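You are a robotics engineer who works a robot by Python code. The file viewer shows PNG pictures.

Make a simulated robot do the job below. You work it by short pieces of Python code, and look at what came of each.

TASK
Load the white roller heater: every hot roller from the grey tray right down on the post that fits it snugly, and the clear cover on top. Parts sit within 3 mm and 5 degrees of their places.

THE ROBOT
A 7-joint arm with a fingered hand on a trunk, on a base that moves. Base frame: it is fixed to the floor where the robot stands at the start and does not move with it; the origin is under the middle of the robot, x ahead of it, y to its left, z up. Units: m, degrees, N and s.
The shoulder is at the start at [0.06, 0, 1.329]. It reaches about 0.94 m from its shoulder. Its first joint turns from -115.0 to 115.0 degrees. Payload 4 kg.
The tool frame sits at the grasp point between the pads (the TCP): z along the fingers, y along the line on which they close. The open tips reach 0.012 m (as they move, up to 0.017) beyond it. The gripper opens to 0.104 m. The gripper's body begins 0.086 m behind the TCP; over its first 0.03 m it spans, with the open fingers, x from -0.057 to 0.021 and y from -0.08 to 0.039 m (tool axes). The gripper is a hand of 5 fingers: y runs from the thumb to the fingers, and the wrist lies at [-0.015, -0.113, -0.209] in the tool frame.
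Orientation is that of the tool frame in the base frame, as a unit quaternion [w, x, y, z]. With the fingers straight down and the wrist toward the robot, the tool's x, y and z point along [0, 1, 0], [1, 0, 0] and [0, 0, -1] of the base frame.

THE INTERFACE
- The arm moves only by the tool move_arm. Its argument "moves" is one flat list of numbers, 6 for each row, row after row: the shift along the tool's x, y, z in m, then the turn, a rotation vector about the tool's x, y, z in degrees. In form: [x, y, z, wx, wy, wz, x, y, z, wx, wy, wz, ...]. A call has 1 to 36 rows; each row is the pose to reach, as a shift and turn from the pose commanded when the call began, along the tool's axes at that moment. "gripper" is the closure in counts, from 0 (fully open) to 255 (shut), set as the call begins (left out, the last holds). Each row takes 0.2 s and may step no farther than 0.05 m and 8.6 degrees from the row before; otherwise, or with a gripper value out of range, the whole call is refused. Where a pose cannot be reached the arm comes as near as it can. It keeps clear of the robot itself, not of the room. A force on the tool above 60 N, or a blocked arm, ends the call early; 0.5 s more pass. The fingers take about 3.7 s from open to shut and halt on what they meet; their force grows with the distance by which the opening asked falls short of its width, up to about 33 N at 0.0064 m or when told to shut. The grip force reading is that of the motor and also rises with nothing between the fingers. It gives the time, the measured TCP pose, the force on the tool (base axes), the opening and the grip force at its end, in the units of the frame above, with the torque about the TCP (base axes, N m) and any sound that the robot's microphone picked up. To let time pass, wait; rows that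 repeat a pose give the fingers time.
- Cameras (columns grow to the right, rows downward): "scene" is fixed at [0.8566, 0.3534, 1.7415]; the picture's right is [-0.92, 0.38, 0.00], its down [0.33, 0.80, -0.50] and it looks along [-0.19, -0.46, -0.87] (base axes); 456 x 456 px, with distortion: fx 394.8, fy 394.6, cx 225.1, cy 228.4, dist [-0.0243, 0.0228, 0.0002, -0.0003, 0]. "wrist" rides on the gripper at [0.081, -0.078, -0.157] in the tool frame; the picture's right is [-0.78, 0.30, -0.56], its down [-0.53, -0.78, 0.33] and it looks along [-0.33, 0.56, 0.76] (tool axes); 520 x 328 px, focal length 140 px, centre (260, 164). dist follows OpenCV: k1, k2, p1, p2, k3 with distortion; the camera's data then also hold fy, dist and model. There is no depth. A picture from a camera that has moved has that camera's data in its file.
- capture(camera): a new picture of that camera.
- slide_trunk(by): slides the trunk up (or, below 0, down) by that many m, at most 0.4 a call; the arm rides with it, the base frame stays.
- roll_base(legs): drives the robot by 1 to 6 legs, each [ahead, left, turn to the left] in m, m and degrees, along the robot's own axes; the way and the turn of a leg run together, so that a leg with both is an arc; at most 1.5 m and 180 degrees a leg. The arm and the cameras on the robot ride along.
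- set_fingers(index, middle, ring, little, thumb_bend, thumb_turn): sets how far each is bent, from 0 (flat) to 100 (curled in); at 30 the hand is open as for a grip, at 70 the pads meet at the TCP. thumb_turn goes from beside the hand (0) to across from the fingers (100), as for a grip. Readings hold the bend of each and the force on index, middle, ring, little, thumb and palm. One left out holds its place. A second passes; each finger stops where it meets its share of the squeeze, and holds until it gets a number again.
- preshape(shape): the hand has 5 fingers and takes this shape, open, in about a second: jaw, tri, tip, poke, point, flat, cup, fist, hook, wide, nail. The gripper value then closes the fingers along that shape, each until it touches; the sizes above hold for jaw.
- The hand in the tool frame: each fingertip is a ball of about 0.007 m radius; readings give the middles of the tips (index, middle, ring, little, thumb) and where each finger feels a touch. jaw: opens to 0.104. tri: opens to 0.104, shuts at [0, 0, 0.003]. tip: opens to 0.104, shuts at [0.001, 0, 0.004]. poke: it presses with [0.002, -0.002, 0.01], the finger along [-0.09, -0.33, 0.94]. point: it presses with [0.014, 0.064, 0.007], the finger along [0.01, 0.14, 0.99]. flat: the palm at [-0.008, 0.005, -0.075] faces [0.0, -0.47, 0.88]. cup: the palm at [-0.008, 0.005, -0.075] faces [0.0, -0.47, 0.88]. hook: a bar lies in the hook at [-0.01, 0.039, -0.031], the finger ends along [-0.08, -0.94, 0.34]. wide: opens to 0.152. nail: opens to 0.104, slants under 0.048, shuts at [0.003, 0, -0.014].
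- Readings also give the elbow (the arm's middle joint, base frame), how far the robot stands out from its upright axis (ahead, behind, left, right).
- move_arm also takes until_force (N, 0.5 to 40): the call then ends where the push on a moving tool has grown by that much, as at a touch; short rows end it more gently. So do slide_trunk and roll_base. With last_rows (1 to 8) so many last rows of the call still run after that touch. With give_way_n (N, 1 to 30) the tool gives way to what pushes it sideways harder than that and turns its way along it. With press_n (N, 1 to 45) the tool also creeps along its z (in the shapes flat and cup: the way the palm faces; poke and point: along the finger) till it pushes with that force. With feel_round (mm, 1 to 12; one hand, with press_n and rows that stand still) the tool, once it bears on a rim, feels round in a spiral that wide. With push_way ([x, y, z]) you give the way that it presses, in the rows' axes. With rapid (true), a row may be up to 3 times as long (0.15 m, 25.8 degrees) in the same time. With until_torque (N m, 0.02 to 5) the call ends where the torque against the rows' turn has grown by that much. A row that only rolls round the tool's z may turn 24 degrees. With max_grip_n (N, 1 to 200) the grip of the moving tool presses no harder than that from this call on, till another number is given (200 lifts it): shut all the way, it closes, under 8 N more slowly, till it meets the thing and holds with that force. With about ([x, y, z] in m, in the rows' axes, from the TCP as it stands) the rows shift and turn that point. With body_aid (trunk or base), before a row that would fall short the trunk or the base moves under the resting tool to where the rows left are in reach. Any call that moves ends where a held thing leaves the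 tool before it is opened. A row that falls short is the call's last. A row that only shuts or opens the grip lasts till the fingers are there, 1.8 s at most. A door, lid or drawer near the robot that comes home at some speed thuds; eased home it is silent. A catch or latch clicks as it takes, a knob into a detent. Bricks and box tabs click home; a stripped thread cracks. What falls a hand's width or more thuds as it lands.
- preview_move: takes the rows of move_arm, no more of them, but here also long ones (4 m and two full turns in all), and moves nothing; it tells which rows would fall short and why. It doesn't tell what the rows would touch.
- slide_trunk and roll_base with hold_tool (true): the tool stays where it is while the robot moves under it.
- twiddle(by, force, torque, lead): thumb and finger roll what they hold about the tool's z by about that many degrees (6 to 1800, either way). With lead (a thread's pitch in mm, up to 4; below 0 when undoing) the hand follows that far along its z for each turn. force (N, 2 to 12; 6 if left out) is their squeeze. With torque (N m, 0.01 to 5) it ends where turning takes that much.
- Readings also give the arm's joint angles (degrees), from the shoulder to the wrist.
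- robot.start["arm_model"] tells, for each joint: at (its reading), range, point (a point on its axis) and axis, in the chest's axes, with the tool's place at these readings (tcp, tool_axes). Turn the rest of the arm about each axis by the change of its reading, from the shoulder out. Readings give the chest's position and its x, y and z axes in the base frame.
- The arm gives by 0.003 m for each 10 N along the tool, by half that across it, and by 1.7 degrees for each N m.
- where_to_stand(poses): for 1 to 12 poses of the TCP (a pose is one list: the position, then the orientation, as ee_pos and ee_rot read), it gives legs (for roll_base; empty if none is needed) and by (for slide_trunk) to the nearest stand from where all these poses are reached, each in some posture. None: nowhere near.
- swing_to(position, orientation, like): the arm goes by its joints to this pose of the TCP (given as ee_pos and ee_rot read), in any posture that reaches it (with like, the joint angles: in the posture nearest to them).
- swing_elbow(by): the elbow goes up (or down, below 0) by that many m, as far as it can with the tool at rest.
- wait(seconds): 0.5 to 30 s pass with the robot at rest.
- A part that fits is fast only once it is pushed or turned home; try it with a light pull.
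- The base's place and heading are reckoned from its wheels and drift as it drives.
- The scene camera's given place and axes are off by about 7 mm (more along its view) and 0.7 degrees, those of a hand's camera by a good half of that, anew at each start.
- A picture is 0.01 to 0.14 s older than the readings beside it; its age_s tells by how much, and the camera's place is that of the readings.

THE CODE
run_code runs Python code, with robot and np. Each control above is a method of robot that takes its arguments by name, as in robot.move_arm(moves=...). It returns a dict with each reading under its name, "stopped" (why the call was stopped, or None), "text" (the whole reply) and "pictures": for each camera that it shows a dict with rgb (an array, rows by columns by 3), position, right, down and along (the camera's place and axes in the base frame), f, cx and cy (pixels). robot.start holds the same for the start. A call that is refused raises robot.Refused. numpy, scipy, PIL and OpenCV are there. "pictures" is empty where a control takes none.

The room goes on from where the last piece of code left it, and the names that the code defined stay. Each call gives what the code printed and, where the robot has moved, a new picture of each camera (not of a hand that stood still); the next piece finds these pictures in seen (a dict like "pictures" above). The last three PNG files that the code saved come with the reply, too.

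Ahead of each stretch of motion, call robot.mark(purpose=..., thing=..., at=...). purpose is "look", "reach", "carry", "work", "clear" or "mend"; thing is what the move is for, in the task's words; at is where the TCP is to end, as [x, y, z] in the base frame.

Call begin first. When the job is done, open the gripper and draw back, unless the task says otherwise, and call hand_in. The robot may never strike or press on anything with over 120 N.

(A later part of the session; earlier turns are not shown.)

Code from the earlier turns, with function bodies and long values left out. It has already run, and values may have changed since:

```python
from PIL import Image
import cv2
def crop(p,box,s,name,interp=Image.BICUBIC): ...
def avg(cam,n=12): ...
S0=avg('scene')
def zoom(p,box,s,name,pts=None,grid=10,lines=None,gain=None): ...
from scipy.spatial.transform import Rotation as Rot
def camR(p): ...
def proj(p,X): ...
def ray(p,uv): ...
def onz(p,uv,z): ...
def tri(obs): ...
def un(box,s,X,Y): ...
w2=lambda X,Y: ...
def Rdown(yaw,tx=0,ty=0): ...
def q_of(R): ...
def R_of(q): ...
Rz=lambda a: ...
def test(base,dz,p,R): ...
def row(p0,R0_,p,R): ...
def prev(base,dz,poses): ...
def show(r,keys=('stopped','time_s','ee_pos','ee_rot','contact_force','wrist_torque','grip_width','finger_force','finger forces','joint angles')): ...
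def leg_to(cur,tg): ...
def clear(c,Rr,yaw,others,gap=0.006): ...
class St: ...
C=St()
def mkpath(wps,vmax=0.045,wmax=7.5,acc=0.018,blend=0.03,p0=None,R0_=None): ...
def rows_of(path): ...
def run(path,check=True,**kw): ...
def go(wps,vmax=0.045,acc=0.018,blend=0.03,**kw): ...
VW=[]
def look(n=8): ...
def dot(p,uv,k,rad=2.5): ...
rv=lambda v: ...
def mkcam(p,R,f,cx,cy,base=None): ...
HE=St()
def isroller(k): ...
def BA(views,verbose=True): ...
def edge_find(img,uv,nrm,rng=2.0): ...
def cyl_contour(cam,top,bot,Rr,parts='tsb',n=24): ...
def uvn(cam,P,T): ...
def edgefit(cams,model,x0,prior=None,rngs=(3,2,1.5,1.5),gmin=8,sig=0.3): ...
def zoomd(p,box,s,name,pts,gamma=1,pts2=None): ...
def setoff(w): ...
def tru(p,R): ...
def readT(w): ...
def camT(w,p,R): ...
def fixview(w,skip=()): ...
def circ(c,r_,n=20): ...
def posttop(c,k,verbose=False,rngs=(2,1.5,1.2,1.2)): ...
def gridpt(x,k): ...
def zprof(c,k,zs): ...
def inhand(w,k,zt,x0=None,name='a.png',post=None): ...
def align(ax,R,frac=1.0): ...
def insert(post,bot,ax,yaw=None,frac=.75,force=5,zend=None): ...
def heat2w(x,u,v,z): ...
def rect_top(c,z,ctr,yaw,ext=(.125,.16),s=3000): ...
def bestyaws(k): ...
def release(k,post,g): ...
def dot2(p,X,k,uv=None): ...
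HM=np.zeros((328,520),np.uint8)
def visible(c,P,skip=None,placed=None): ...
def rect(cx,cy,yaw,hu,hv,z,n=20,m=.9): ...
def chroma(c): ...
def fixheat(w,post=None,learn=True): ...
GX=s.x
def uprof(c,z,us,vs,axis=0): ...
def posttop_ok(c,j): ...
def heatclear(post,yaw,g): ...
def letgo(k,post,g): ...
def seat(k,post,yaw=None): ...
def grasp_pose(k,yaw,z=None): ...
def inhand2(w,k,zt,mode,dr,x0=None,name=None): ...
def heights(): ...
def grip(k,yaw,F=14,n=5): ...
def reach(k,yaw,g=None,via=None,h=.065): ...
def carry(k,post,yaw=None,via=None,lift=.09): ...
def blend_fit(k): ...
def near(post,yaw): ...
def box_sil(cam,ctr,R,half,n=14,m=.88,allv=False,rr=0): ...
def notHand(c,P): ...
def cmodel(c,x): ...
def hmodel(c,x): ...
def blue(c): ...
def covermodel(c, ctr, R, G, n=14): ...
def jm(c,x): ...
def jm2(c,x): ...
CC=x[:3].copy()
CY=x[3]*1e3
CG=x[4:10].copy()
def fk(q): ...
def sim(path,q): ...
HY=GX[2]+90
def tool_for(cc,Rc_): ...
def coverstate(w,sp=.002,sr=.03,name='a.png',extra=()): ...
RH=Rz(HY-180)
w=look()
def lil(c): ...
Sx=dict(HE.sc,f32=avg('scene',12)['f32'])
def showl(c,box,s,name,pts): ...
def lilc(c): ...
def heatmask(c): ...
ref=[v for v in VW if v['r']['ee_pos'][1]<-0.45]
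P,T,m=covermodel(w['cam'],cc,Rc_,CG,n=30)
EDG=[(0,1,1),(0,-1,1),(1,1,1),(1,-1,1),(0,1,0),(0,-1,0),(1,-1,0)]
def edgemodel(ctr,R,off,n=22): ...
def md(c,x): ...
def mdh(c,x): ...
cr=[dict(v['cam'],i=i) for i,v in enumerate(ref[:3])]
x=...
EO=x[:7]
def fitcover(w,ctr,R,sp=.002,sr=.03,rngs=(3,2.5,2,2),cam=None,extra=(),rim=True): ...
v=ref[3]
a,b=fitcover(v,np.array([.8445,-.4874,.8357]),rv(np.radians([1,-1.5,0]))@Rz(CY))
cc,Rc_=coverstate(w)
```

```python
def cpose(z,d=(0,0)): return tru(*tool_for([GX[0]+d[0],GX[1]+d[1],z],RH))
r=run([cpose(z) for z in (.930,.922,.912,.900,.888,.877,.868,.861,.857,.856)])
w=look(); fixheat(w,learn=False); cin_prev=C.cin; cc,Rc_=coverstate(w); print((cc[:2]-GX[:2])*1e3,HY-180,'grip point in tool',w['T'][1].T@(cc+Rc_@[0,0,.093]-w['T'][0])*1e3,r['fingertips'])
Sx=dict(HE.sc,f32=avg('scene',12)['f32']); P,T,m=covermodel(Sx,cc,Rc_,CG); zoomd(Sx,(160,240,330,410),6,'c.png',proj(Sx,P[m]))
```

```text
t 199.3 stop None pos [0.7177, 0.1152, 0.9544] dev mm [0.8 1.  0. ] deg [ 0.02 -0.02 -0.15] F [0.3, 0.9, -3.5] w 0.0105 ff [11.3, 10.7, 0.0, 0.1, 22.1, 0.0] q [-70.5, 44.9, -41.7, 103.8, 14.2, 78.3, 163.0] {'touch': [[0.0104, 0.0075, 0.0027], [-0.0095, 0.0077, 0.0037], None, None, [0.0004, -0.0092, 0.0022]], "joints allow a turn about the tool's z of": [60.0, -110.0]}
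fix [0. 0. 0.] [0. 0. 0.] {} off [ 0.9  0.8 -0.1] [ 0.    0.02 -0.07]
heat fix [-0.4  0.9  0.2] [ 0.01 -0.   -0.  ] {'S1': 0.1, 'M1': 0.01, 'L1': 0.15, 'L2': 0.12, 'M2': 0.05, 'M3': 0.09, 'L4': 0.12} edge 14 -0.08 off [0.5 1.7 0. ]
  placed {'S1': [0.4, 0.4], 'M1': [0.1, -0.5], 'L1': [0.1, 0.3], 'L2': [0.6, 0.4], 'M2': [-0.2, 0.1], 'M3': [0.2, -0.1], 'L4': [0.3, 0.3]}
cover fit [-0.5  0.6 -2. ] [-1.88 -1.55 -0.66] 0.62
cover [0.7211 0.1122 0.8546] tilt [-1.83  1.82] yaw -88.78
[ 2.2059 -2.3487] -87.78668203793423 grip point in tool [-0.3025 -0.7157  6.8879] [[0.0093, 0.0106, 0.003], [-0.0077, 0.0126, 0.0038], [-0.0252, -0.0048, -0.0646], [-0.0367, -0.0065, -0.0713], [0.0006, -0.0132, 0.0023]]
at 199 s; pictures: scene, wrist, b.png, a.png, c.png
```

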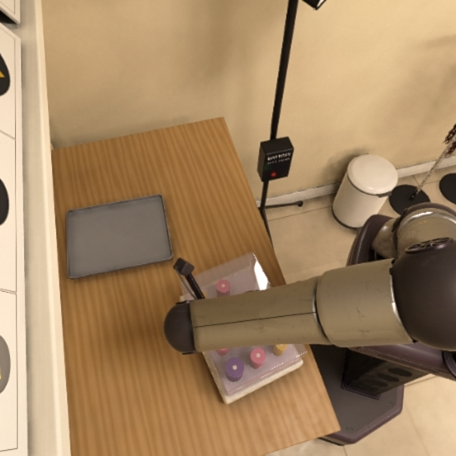

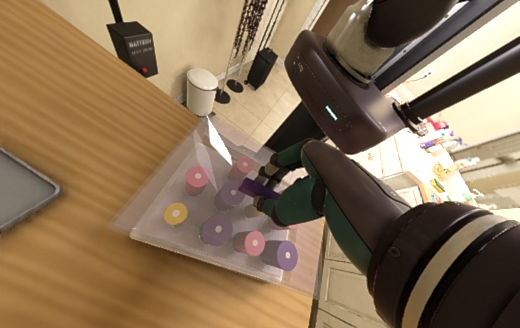

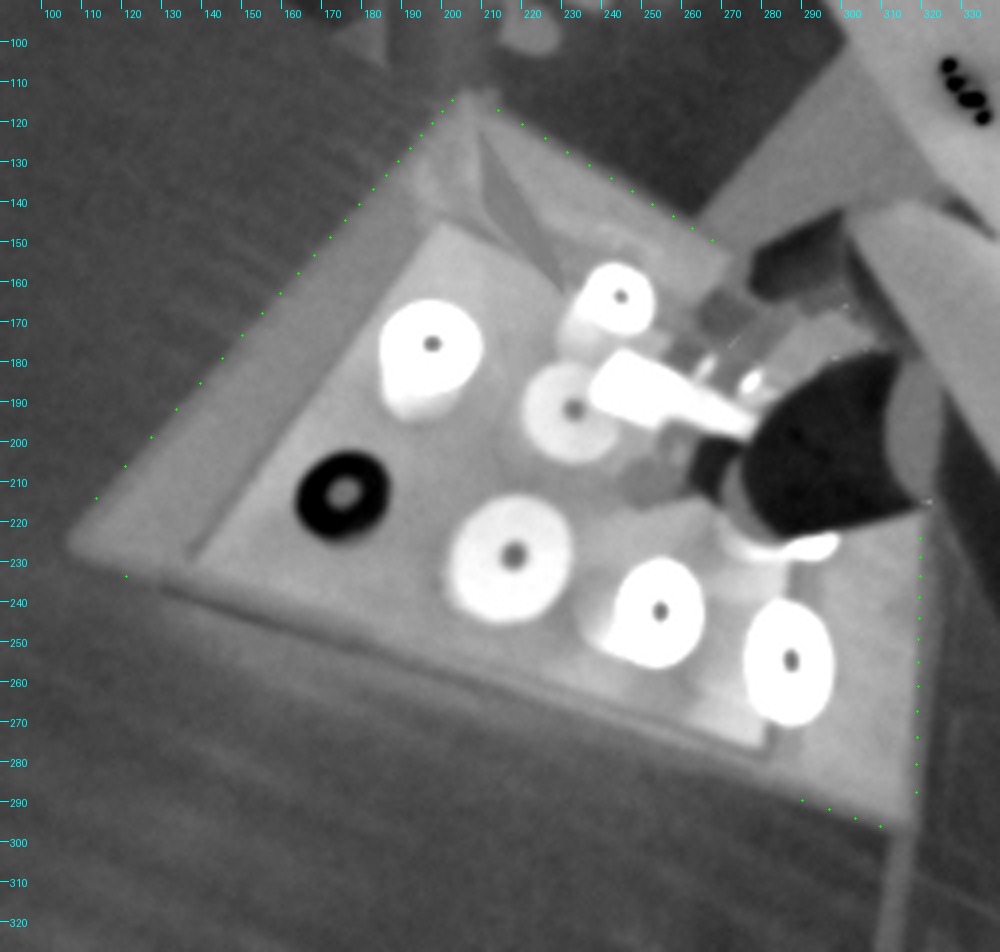

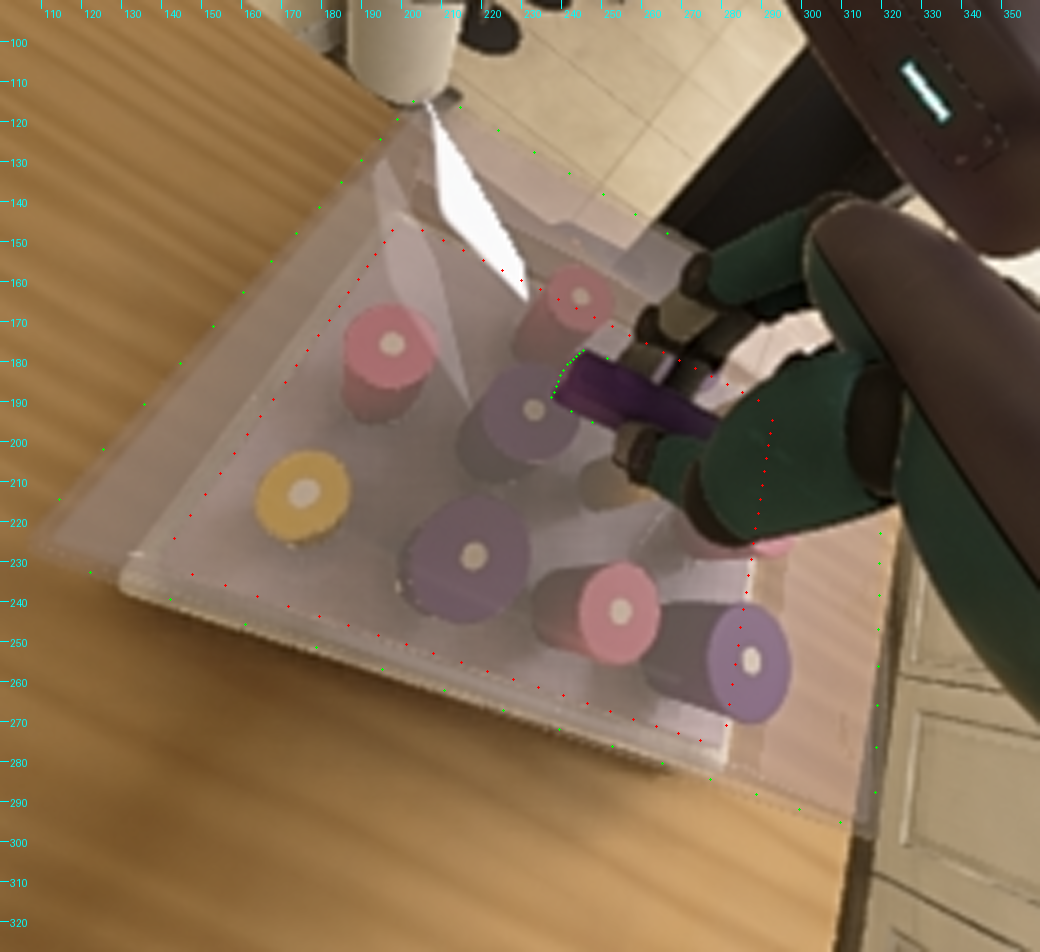

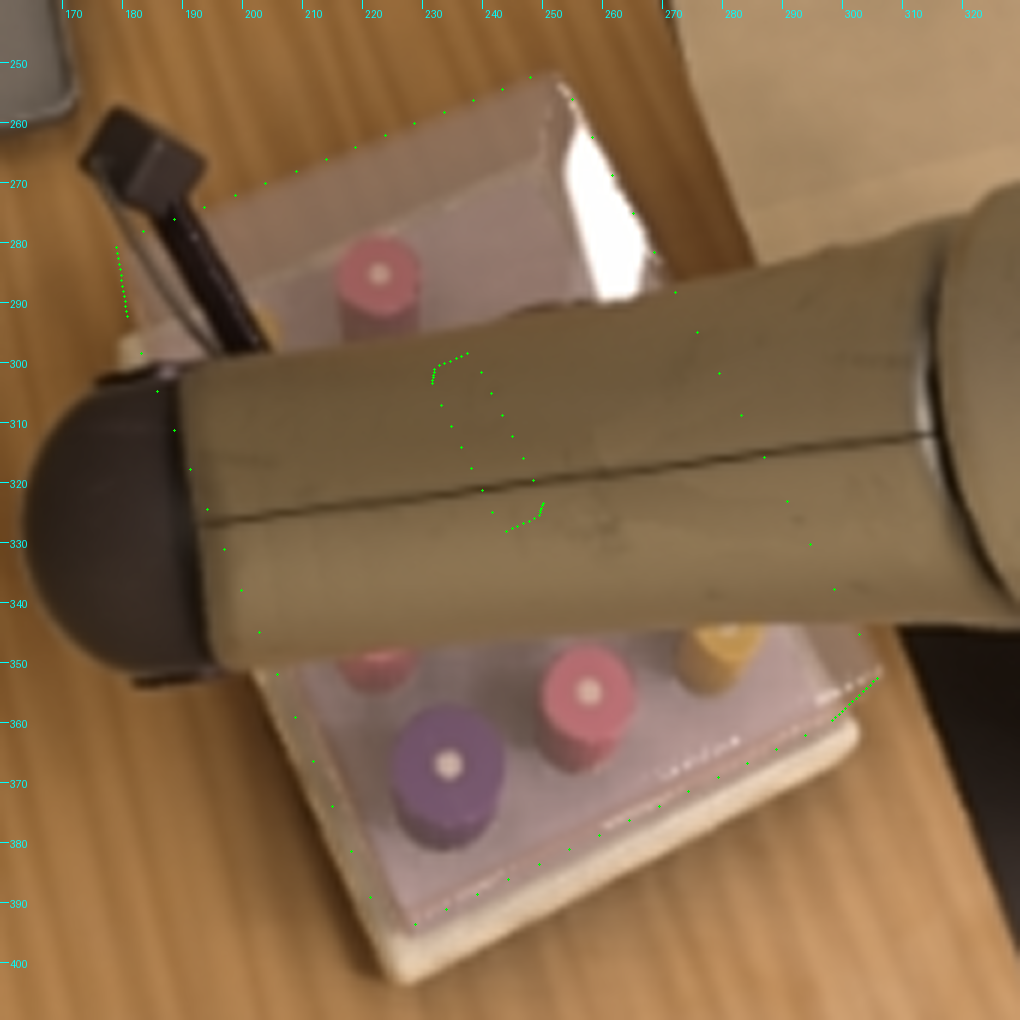

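```python
C.cin=cin_prev; wp=VW[-2]
def crops(ws,boxes,s=12):
    rows=[]
    for v in ws:
        rr=[]
        for x0,y0,x1,y1 in boxes:
            a=v['f32'][y0:y1,x0:x1]; a=(a-a.mean((0,1)))*2.5+128; rr.append(cv2.resize(a.astype(np.float32),None,fx=s,fy=s,interpolation=cv2.INTER_CUBIC))
        rows.append(np.hstack(rr))
    return np.clip(np.vstack(rows),0,255).astype(np.uint8)
Image.fromarray(crops([wp,w],[(100,210,130,240),(230,170,260,200),(296,275,326,305),(225,115,255,145)],10)).save('a.png')
for v in (wp,w):
    p,R=v['T']; c=lilc(v['cam']); P,T,I=edgemodel(p+R@C.cin[0],R@C.cin[1],EO); uv,nr=uvn(c,P,T); e,g=edge_find(c['f32'],uv,nr,2.5); d=((e-uv)*nr).sum(1)
    for i in (0,2,3): print(i,np.where((g>4)&notHand(c,P),d,np.nan)[I==i].round(1))
p,R=w['T']; cc=p+R@C.cin[0]; Rc_=R@C.cin[1]; print((cc-[GX[0],GX[1],.856])*1e3,np.degrees(Rot.from_matrix(Rc_@RH.T).as_rotvec()))
P,T,m=covermodel(Sx,cc,Rc_,CG); zoomd(Sx,(160,240,330,410),6,'c.png',proj(Sx,P[m]))
```

```text
0 [ 0.5  0.3  0.6 -0.6  0.1 -0.3 -0.1 -0.3 -0.2 -0.2 -0.3  0.  -0.8  0.3 -0.3 -0.2 -0.1 -0.8 -0.2 -0.3 -0.6  0.4]
2 [-0.2 -0.3 -0.5 -0.5 -0.2  0.3 -0.3 -0.5 -0.9  nan -2.3  nan -1.4  nan  1.9  1.5  1.2  nan  nan  nan -1.7  0.2]
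3 [ nan  nan  nan  nan  nan  nan  nan  nan  nan  nan  nan  1.5  0.1  0.6  0.1  0.6 -0.  -0.2  0.8  0.8 -0.7 -0.7]
0 [ 0.8 -0.   0.3  0.4  0.3  0.2 -0.2  0.  -0.1 -0.5 -0.3 -0.6 -0.7 -0.4 -1.  -1.5 -1.2 -1.2 -1.6 -1.6 -1.9 -1.8]
2 [ 1.4  0.4  0.9  0.6  0.8  0.2  0.6  1.9  nan  1.6 -2.2  nan  nan  nan  nan -0.1 -0.9 -0.   0.1  0.  -0.2  nan]
3 [ nan  nan  nan  nan  nan  nan  nan  nan  nan  nan  nan  2.   0.9 -0.2  0.5  1.   1.2  0.2 -0.4  0.9 -0.   1.8]
[0.2405 0.1551 0.5953] [ 0.0692 -0.2958 -0.3098]
at 199 s; pictures: a.png, c.png
```

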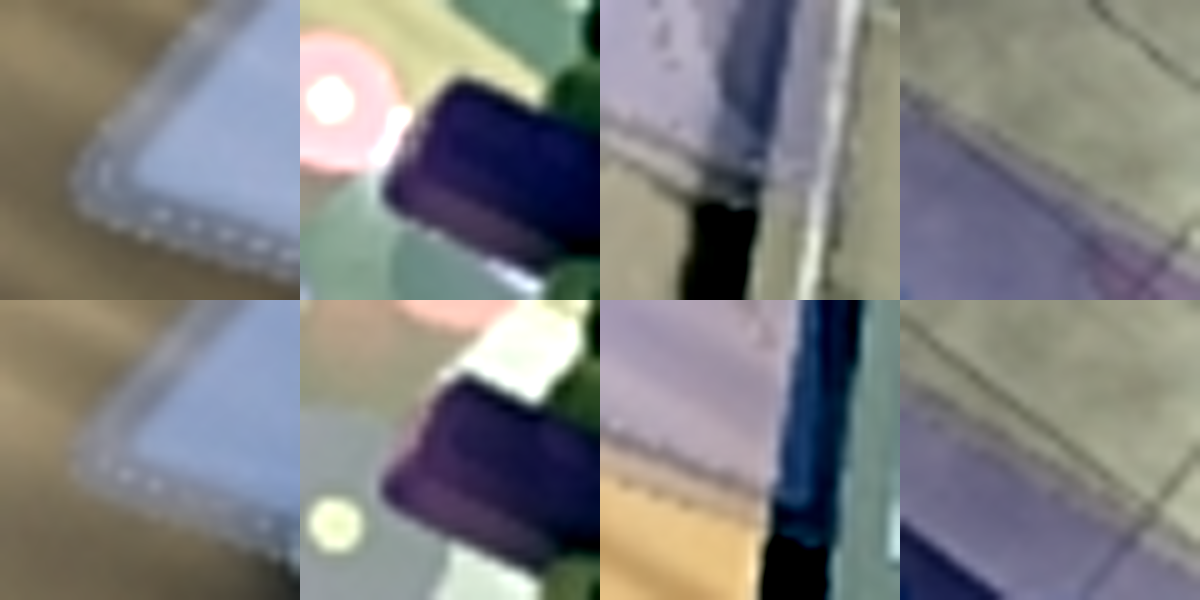

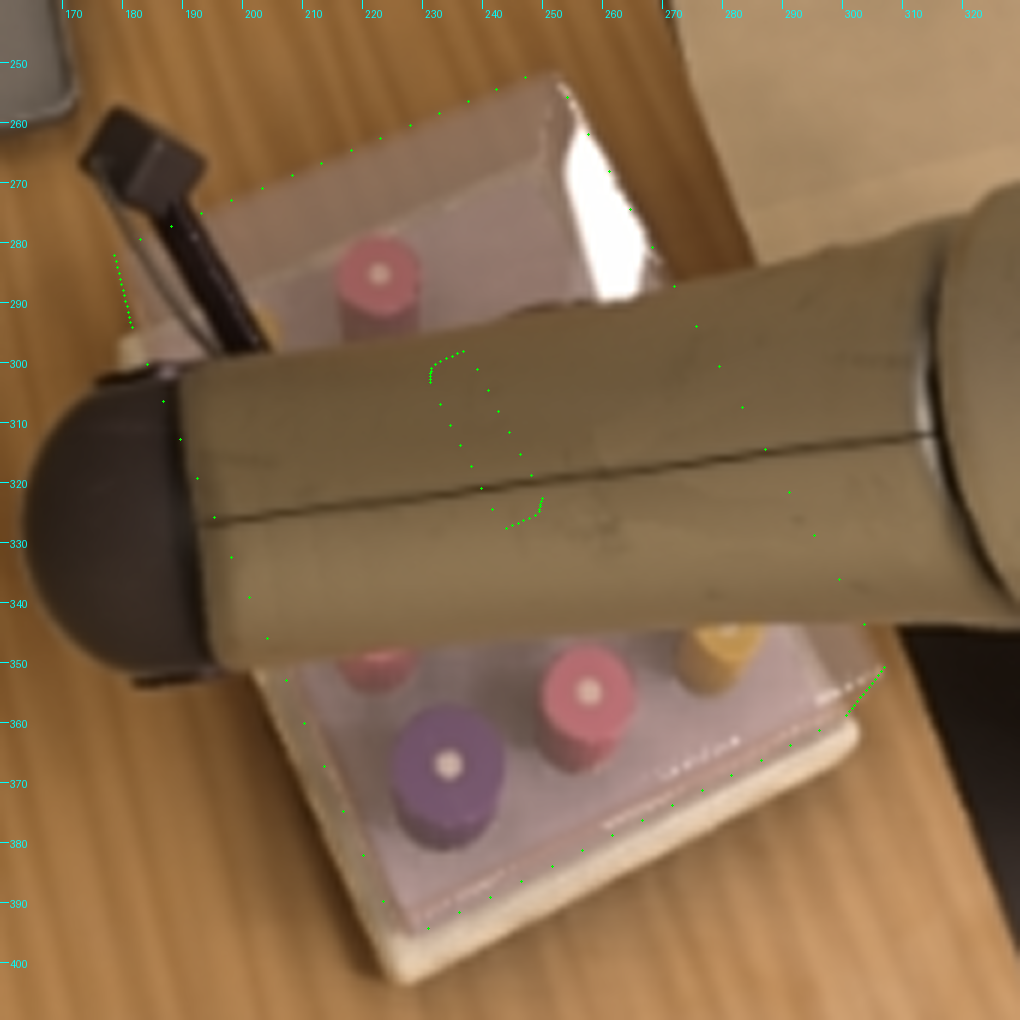

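```python
GP=C.cin[0]+C.cin[1]@[0,0,.093]
def fitrot(w,Sx=None,edges=(0,2,3),armpoly=None):
    p,R=w['T']; g0=p+R@GP; R0_=R@C.cin[1]; c=w['cam']; M=heatmask(c)
    def pose(x): RR=rv(x[3:])@R0_; return g0+x[:3]-RR@[0,0,.093],RR
    AMk=np.zeros((456,456),np.uint8)
    if armpoly is not None:
        for ap in armpoly: cv2.fillPoly(AMk,[np.array(ap,np.int32)],1)
    def md(c,x):
        cc,RR=pose(x)
        if 'dist' in c:
            P,T,S=box_sil(c,cc+RR@[0,0,CG[2]/2],RR,[CG[0],CG[1],CG[2]/2],n=20,rr=.0002); ui=proj(c,P).round().astype(int)
            return P,T,S&(AMk[ui[:,1],ui[:,0]]==0)&(np.abs(T[:,2])<.5)
        if c['f32'].shape[2]==1:
            P,T,I=edgemodel(cc,RR,EO,n=36); ui=np.clip(proj(c,P).round(),0,[519,327]).astype(int)
            return P,T,notHand(c,P)&(M[ui[:,1],ui[:,0]]==0)&np.isin(I,edges)
        P,T,S=box_sil(c,cc+RR@[0,0,CG[2]+CG[3]/2],RR,[CG[4],CG[5],CG[3]/2],n=6,m=.7,rr=.0008); return P,T,S&notHand(c,P)
    x,ob,s=edgefit([lilc(c),c]+([lilc(Sx)] if Sx else []),md,np.zeros(6),prior=lambda x:np.tile(np.r_[x[:3]/.0002,x[3:]/.012]/5,25),rngs=(3,2.5,2,2),gmin=4)
    cc,RR=pose(x); print('shift',(x[:3]*1e3).round(1),'rim off',((cc-[GX[0],GX[1],0])*1e3).round(1),'rot off',np.degrees(Rot.from_matrix(RR@RH.T).as_rotvec()).round(2),np.sqrt(np.mean(s.fun**2)).round(2)); return cc,RR
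fitrot(wp)
A1=fitrot(w)
arm=[[(160,295),(250,287),(330,268),(330,347),(200,353),(160,356)],[(170,255),(196,265),(208,300),(170,300)],[(250,250),(275,275),(275,292),(255,292)]]
A2=fitrot(w,Sx,armpoly=arm)
P,T,m=covermodel(Sx,*A2,CG); showl(Sx,(160,240,330,410),6,'c.png',proj(Sx,P[m]))
```

```text
shift [-0.   0.  -0.1] rim off [ -1.5   0.2 934.6] rot off [-0.31  0.44  1.79] 0.24
shift [ 0.   0.1 -0. ] rim off [  0.7  -0.8 856.6] rot off [-0.57 -0.59 -1.02] 0.47
shift [0.  0.  0.1] rim off [ -0.3   0.1 856.7] rot off [ 0.01  0.08 -0.95] 0.47
at 199 s; pictures: c.png
```

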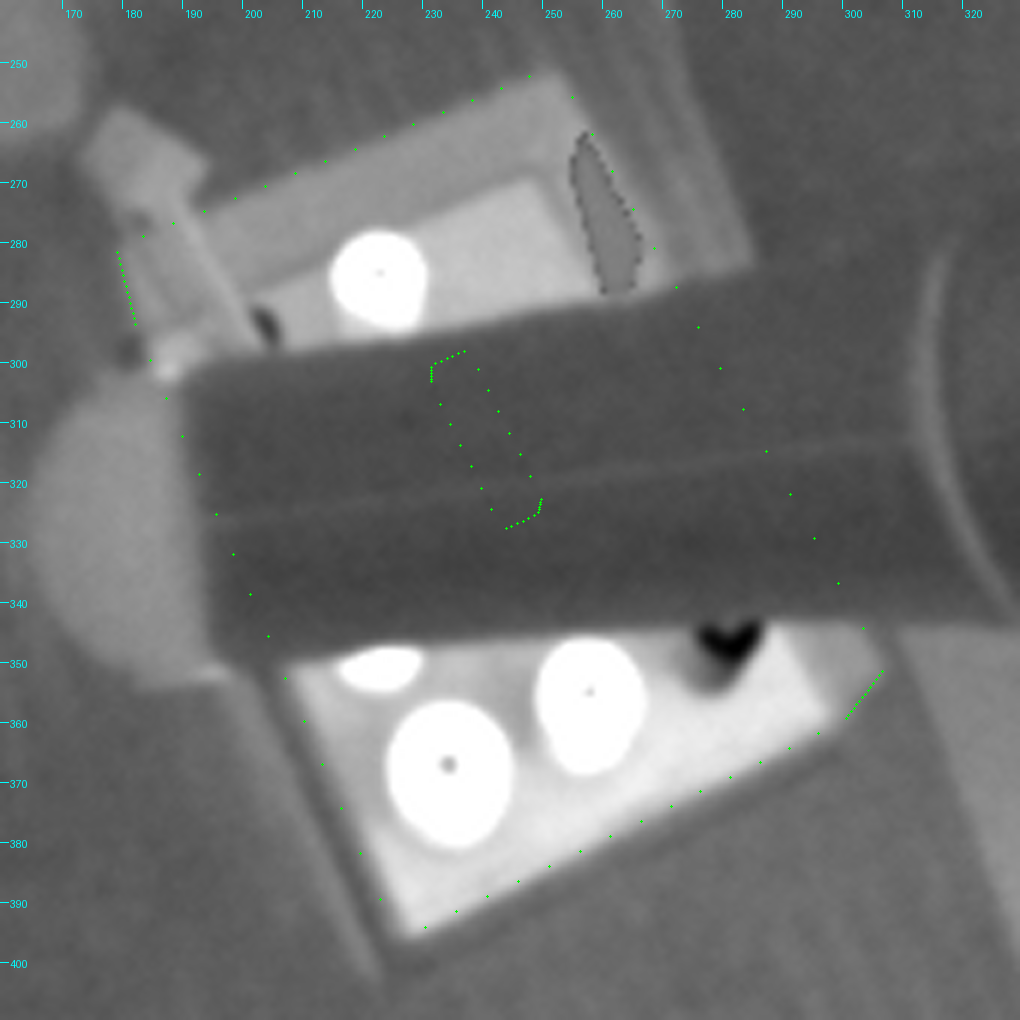

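```python
p,R=w['T']; RR=Rot.from_matrix([A1[1],A2[1]]).mean().as_matrix(); cc=(A1[0]+A2[0])/2; C.cin=(R.T@(cc-p),R.T@RR)
r=run([cpose(z) for z in (.855,.853,.851,.849,.847,.845,.843,.841,.8395,.8385)],until_force=6)
w=look(); fixheat(w,learn=False); print(r['wrist_torque'],r['fingertips']); A1=fitrot(w)
Sx=dict(HE.sc,f32=avg('scene',12)['f32']); A2=fitrot(w,Sx,armpoly=arm)
goal=(np.array([GX[0],GX[1],.840]),RH)
P,T,m=covermodel(Sx,*goal,CG); zoomd(Sx,(160,240,330,410),6,'c.png',proj(Sx,P[m]))
P,T,m=covermodel(w['cam'],*goal,CG); zoomd(w,(90,90,350,328),4,'a.png',proj(w['cam'],P[m]),.9)
```

```text
t 201.7 stop None pos [0.7183, 0.1147, 0.9391] dev mm [1.1 0.7 2.8] deg [ 0.07  0.29 -0.04] F [0.3, 0.9, 2.0] w 0.0105 ff [11.7, 10.7, 0.0, 0.1, 23.2, 0.0] q [-69.8, 47.1, -40.4, 103.6, 14.8, 76.5, 162.2] {'touch': [[0.01, 0.0069, 0.0025], [-0.0095, 0.0079, 0.0038], None, None, [0.0004, -0.0085, 0.002]], "joints allow a turn about the tool's z of": [60.0, -120.0]}
fix [0. 0. 0.] [0. 0. 0.] {} off [1.1 0.8 2.3] [0.02 0.28 0.05]
heat fix [-0.6  1.1 -0.4] [0.   0.   0.01] {'S1': 0.22, 'M1': 0.45, 'L1': 0.16, 'M2': 0.08, 'M3': 0.08, 'L4': 0.14} edge 11 0.07 off [0.5 2.  2. ]
  placed {'S1': [0.5, 0.3], 'M1': [-0.5, -0.3], 'L1': [0.3, 0.3], 'M2': [-0.3, 0.2], 'M3': [0.2, -0.1], 'L4': [0.2, 0.5]}
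[-0.01, -0.05, -0.03] [[0.0093, 0.0106, 0.003], [-0.0077, 0.0126, 0.0038], [-0.0252, -0.0048, -0.0646], [-0.0367, -0.0065, -0.0713], [0.0006, -0.0132, 0.0023]]
shift [ 0. -0. -0.] rim off [  1.5  -0.6 840.4] rot off [-0.49 -0.96  0.11] 0.4
shift [ 0.  -0.1 -0.1] rim off [  0.4  -0.8 840.3] rot off [-0.6  -0.29  0.07] 0.4
at 202 s; pictures: scene, wrist, c.png, a.png
```

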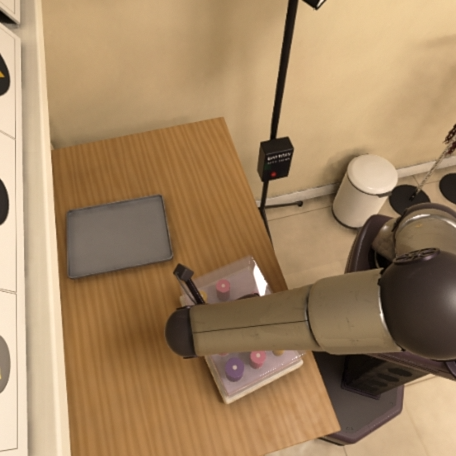

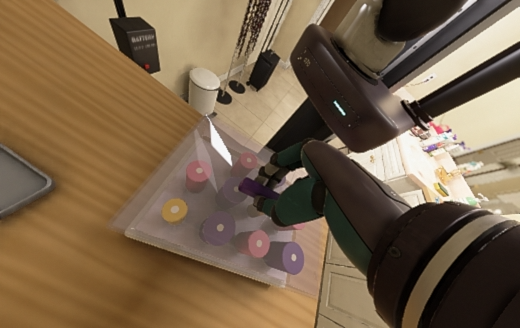

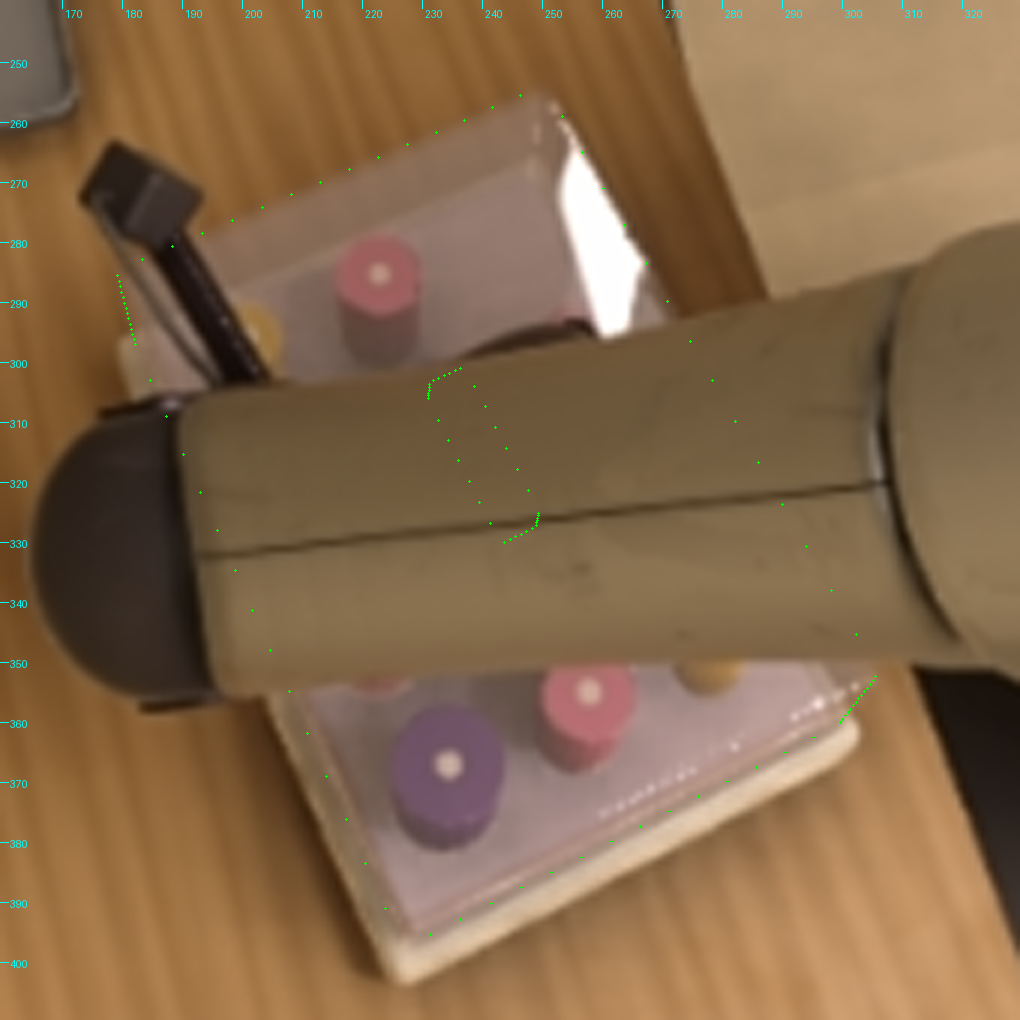

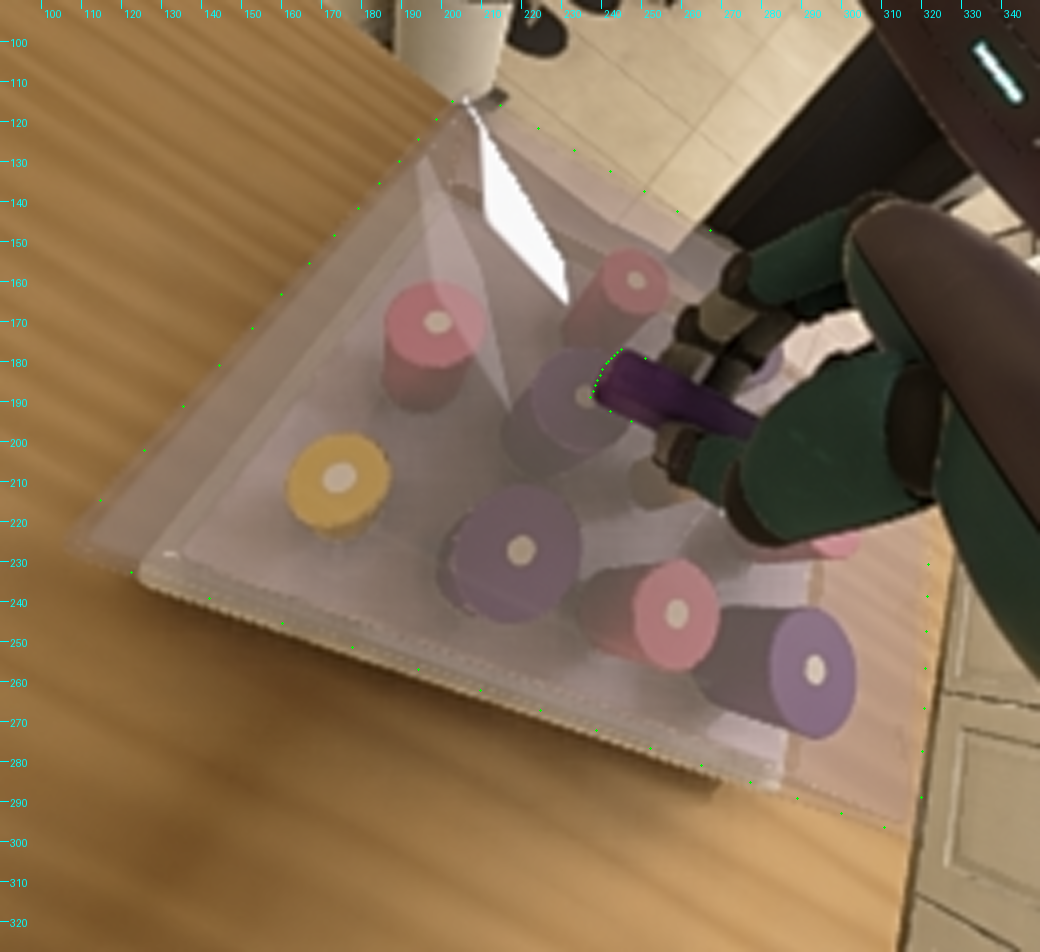

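```python
robot.mark(purpose='clear',thing='clear cover',at=[0.70,-0.17,1.03])
run([(C.p+[0,0,.002],C.R)]*3,gripper=150)
assert max(C.last['finger forces'])<0.6
w1=look(); fixheat(w1,learn=False)
r=go([(C.p+[0,0,.075],C.R),([0.70,-0.17,1.03],Rdown(-130,0,5))],blend=.028,acc=.013); print(r['text'])
w=look(); fixview(w)
Sx=heights()
def md(c,x):
    RR=rv(x[3:])@RH; cc=goal[0]+x[:3]
    if c['f32'].shape[2]==1:
        P,T,S=box_sil(c,cc+RR@[0,0,CG[2]/2],RR,[CG[0],CG[1],CG[2]/2],n=20,rr=.0002)
        if 'dist' not in c:
            ui=np.clip(proj(c,P).round(),0,[519,327]).astype(int); S=S&(heatmask(c)[ui[:,1],ui[:,0]]==0)
    else: P,T,S=box_sil(c,cc+RR@[0,0,CG[2]+CG[3]/2],RR,[CG[4],CG[5],CG[3]/2],n=6,m=.7,rr=.0008)
    return P,T,S&notHand(c,P)
al=[Sx,w1['cam']]
x,ob,s=edgefit([lilc(c) for c in al]+al,md,np.zeros(6),rngs=(2.5,2,2),gmin=4); print('cover off',(x[:3]*1e3).round(1),np.degrees(x[3:]).round(2))
P,T,m=covermodel(Sx,*goal,CG); zoomd(Sx,(160,240,330,410),6,'c.png',proj(Sx,P[m]))
P,T,m=covermodel(w['cam'],*goal,CG); zoomd(w,(180,170,420,328),4,'a.png',proj(w['cam'],P[m]),.9)
```

```text
t 202.9 stop None pos [0.7183, 0.1143, 0.9394] dev mm [1.1 0.3 1.1] deg [ 0.07  0.29 -0.04] F [-0.5, -0.1, -1.5] w 0.0421 ff [0.1, 0.0, 0.0, 0.0, 0.1, 0.1] q [-69.8, 47.1, -40.5, 103.5, 14.8, 76.6, 162.1] {'mean force': [-0.06, 0.15, -0.13], "joints allow a turn about the tool's z of": [60.0, -120.0]}
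fix [0. 0. 0.] [0. 0. 0.] {} off [1.1 0.4 0.7] [0.01 0.3  0.04]
heat fix [-0.6  1.1 -0.3] [0.01 0.   0.01] {'S1': 0.24, 'M1': 0.6, 'L1': 0.19, 'M2': 0.05, 'M3': 0.06, 'L4': 0.17} edge 11 -0.03 off [0.5 1.5 0.3]
  placed {'S1': [0.5, 0.3], 'M1': [-0.7, -0.2], 'L1': [0.3, 0.3], 'M2': [-0.2, 0.2], 'M3': [0.2, -0.1], 'L4': [0.3, 0.5]}
t 205.8 stop None pos [0.7022, -0.1687, 1.0324] dev mm [2.2 1.3 2.4] deg [0.13 0.07 0.09] F [-0.3, -1.0, -0.8] w 0.0434 ff [0.0, 0.1, 0.1, 0.0, 0.0, 0.0] q [-42.4, 33.8, -46.4, 104.1, -17.8, 48.9, 104.6] {"joints allow a turn about the tool's z of": [130.0, -70.0]}
time_s: 205.8
ee_pos: [0.7022, -0.1687, 1.0324]
ee_rot: [0.014, 0.939, -0.341, 0.04]
contact_force: [-0.3, -1.0, -0.8]
wrist_torque: [0.03, 0.03, 0.0]
grip_width: 0.0434
finger_force: 0.0
shape: tri
bend: [54.0, 53.0, 95.0, 96.0, 53.0, 100.0]
finger forces: [0.0, 0.1, 0.1, 0.0, 0.0, 0.0]
fingertips: [[0.0094, 0.0279, 0.0037], [-0.009, 0.0295, 0.0045], [-0.0247, -0.0068, -0.0546], [-0.0364, -0.0079, -0.0622], [0.0004, -0.0298, 0.0034]]
joint angles: [-42.4, 33.8, -46.4, 104.1, -17.8, 48.9, 104.6]
elbow: [0.5956, 0.1791, 1.4388]
joints allow a turn about the tool's z of: [130.0, -70.0]
trunk travel left (down, up): [-0.729, 0.261]
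robot x, y, heading: [0.3503, 0.2145, -40.7]
stands out: [0.533, 0.276, 0.276, 0.276]
chest position: [0.3558, 0.211, 1.1502]
chest axes: [[0.7594, -0.6507, -0.0013], [0.6507, 0.7594, -0.001], [0.0017, -0.0001, 1.0]]
fix [0. 0. 0.] [0. 0. 0.] {} off [1.9 0.9 2.2] [0.11 0.11 0.06]
S1 32 [ 0.3  0.4 -0.1] 0.22
M1 6 [-0.2 -0.4  0. ] 0.33
L1 20 [ 0.2  0.4 -0.1] 0.17
L2 9 [ 0.5  0.2 -0.1] 0.12
M2 6 [-1.   0.3 -1.1] 0.15
M3 25 [ 0.1 -0.  -0. ] 0.17
S2 13 [-0.2 -0.6 -0.1] 0.1
L3 6 [-0.5  0.  -0.2] 0.07
L4 11 [ 0.2  0.4 -0.1] 0.19
M4 17 [ 0.5 -0.1 -0. ] 0.12
S3 16 [-0.  -0.6 -0. ] 0.13
cover off [-2.  -1.1  0.5] [-0.58  1.08  0.13]
at 206 s; pictures: scene, wrist, c.png, a.png
```

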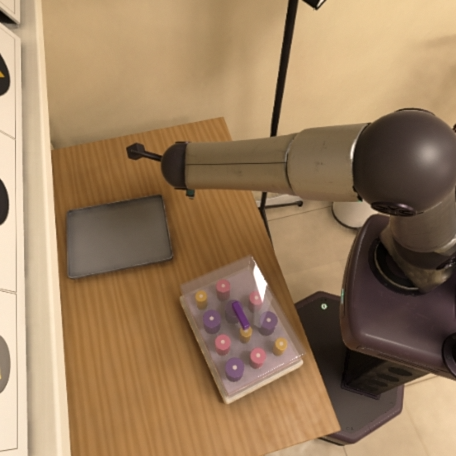

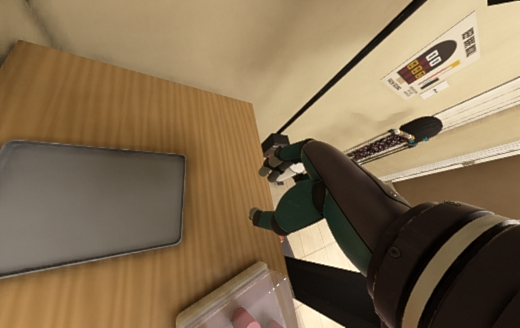

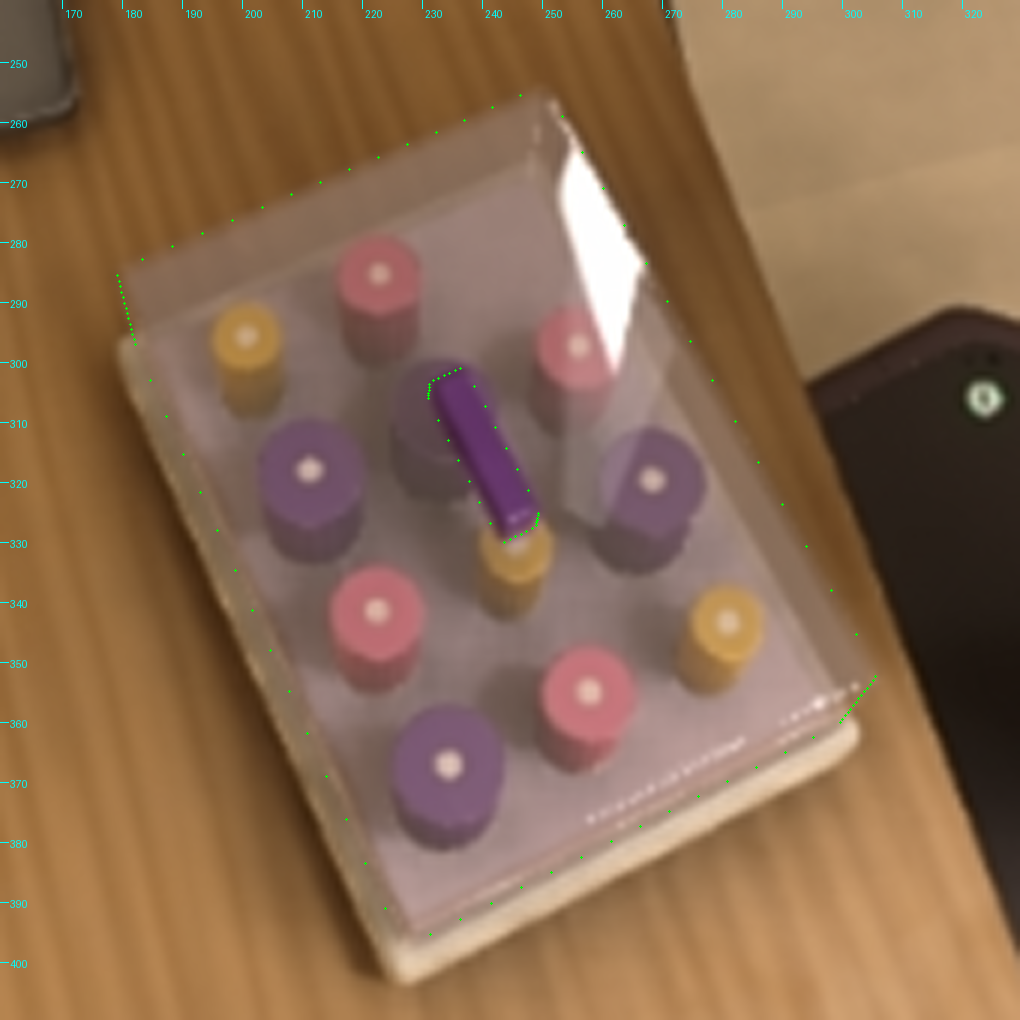

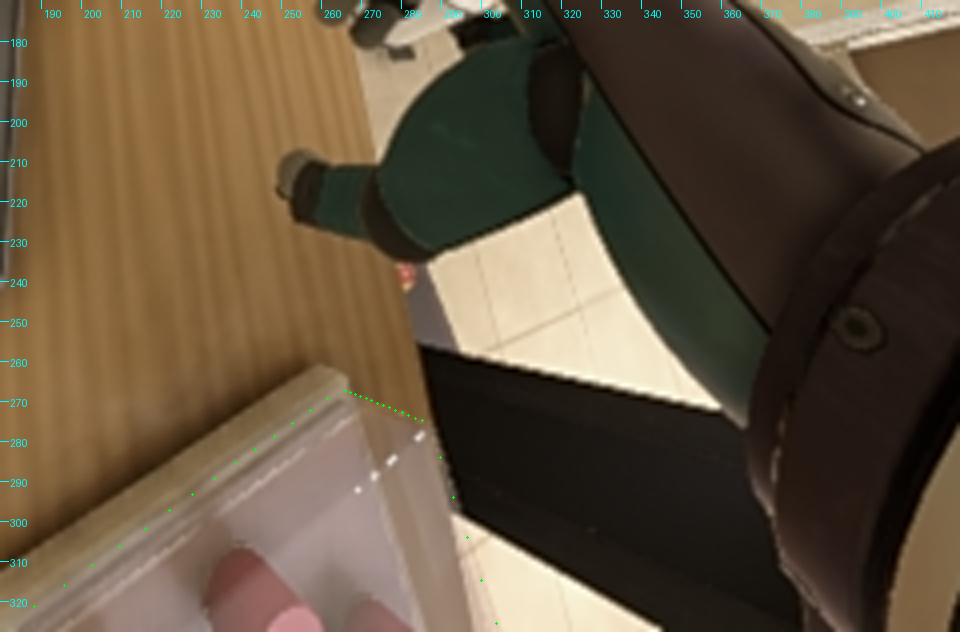

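```python
x,ob,s=edgefit([lilc(c) for c in al]+al,lambda c,x:md(c,np.r_[x[:3],0,0,x[3]]),np.zeros(4),rngs=(2.5,2,2),gmin=4); print('cover off mm',(x[:3]*1e3).round(1),'yaw',np.degrees(x[3]).round(2))
Image.fromarray(np.hstack([S0['rgb'],np.clip(Sx['f32'],0,255).astype(np.uint8)])).resize((1368,684),Image.BICUBIC).save('a.png')
```

```text
cover off mm [-0.4 -0.5  0.4] yaw -0.0
at 206 s; pictures: a.png
```

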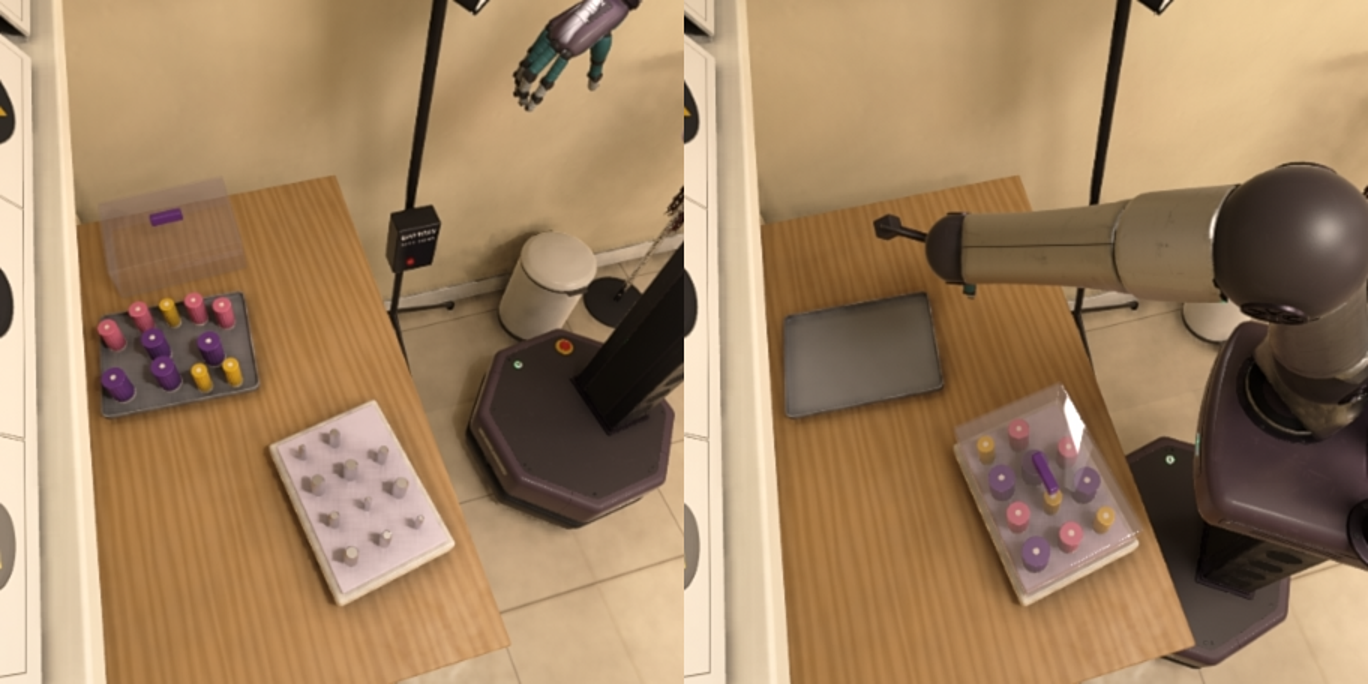

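Request:
hand_in()

```text
Handed in.
```

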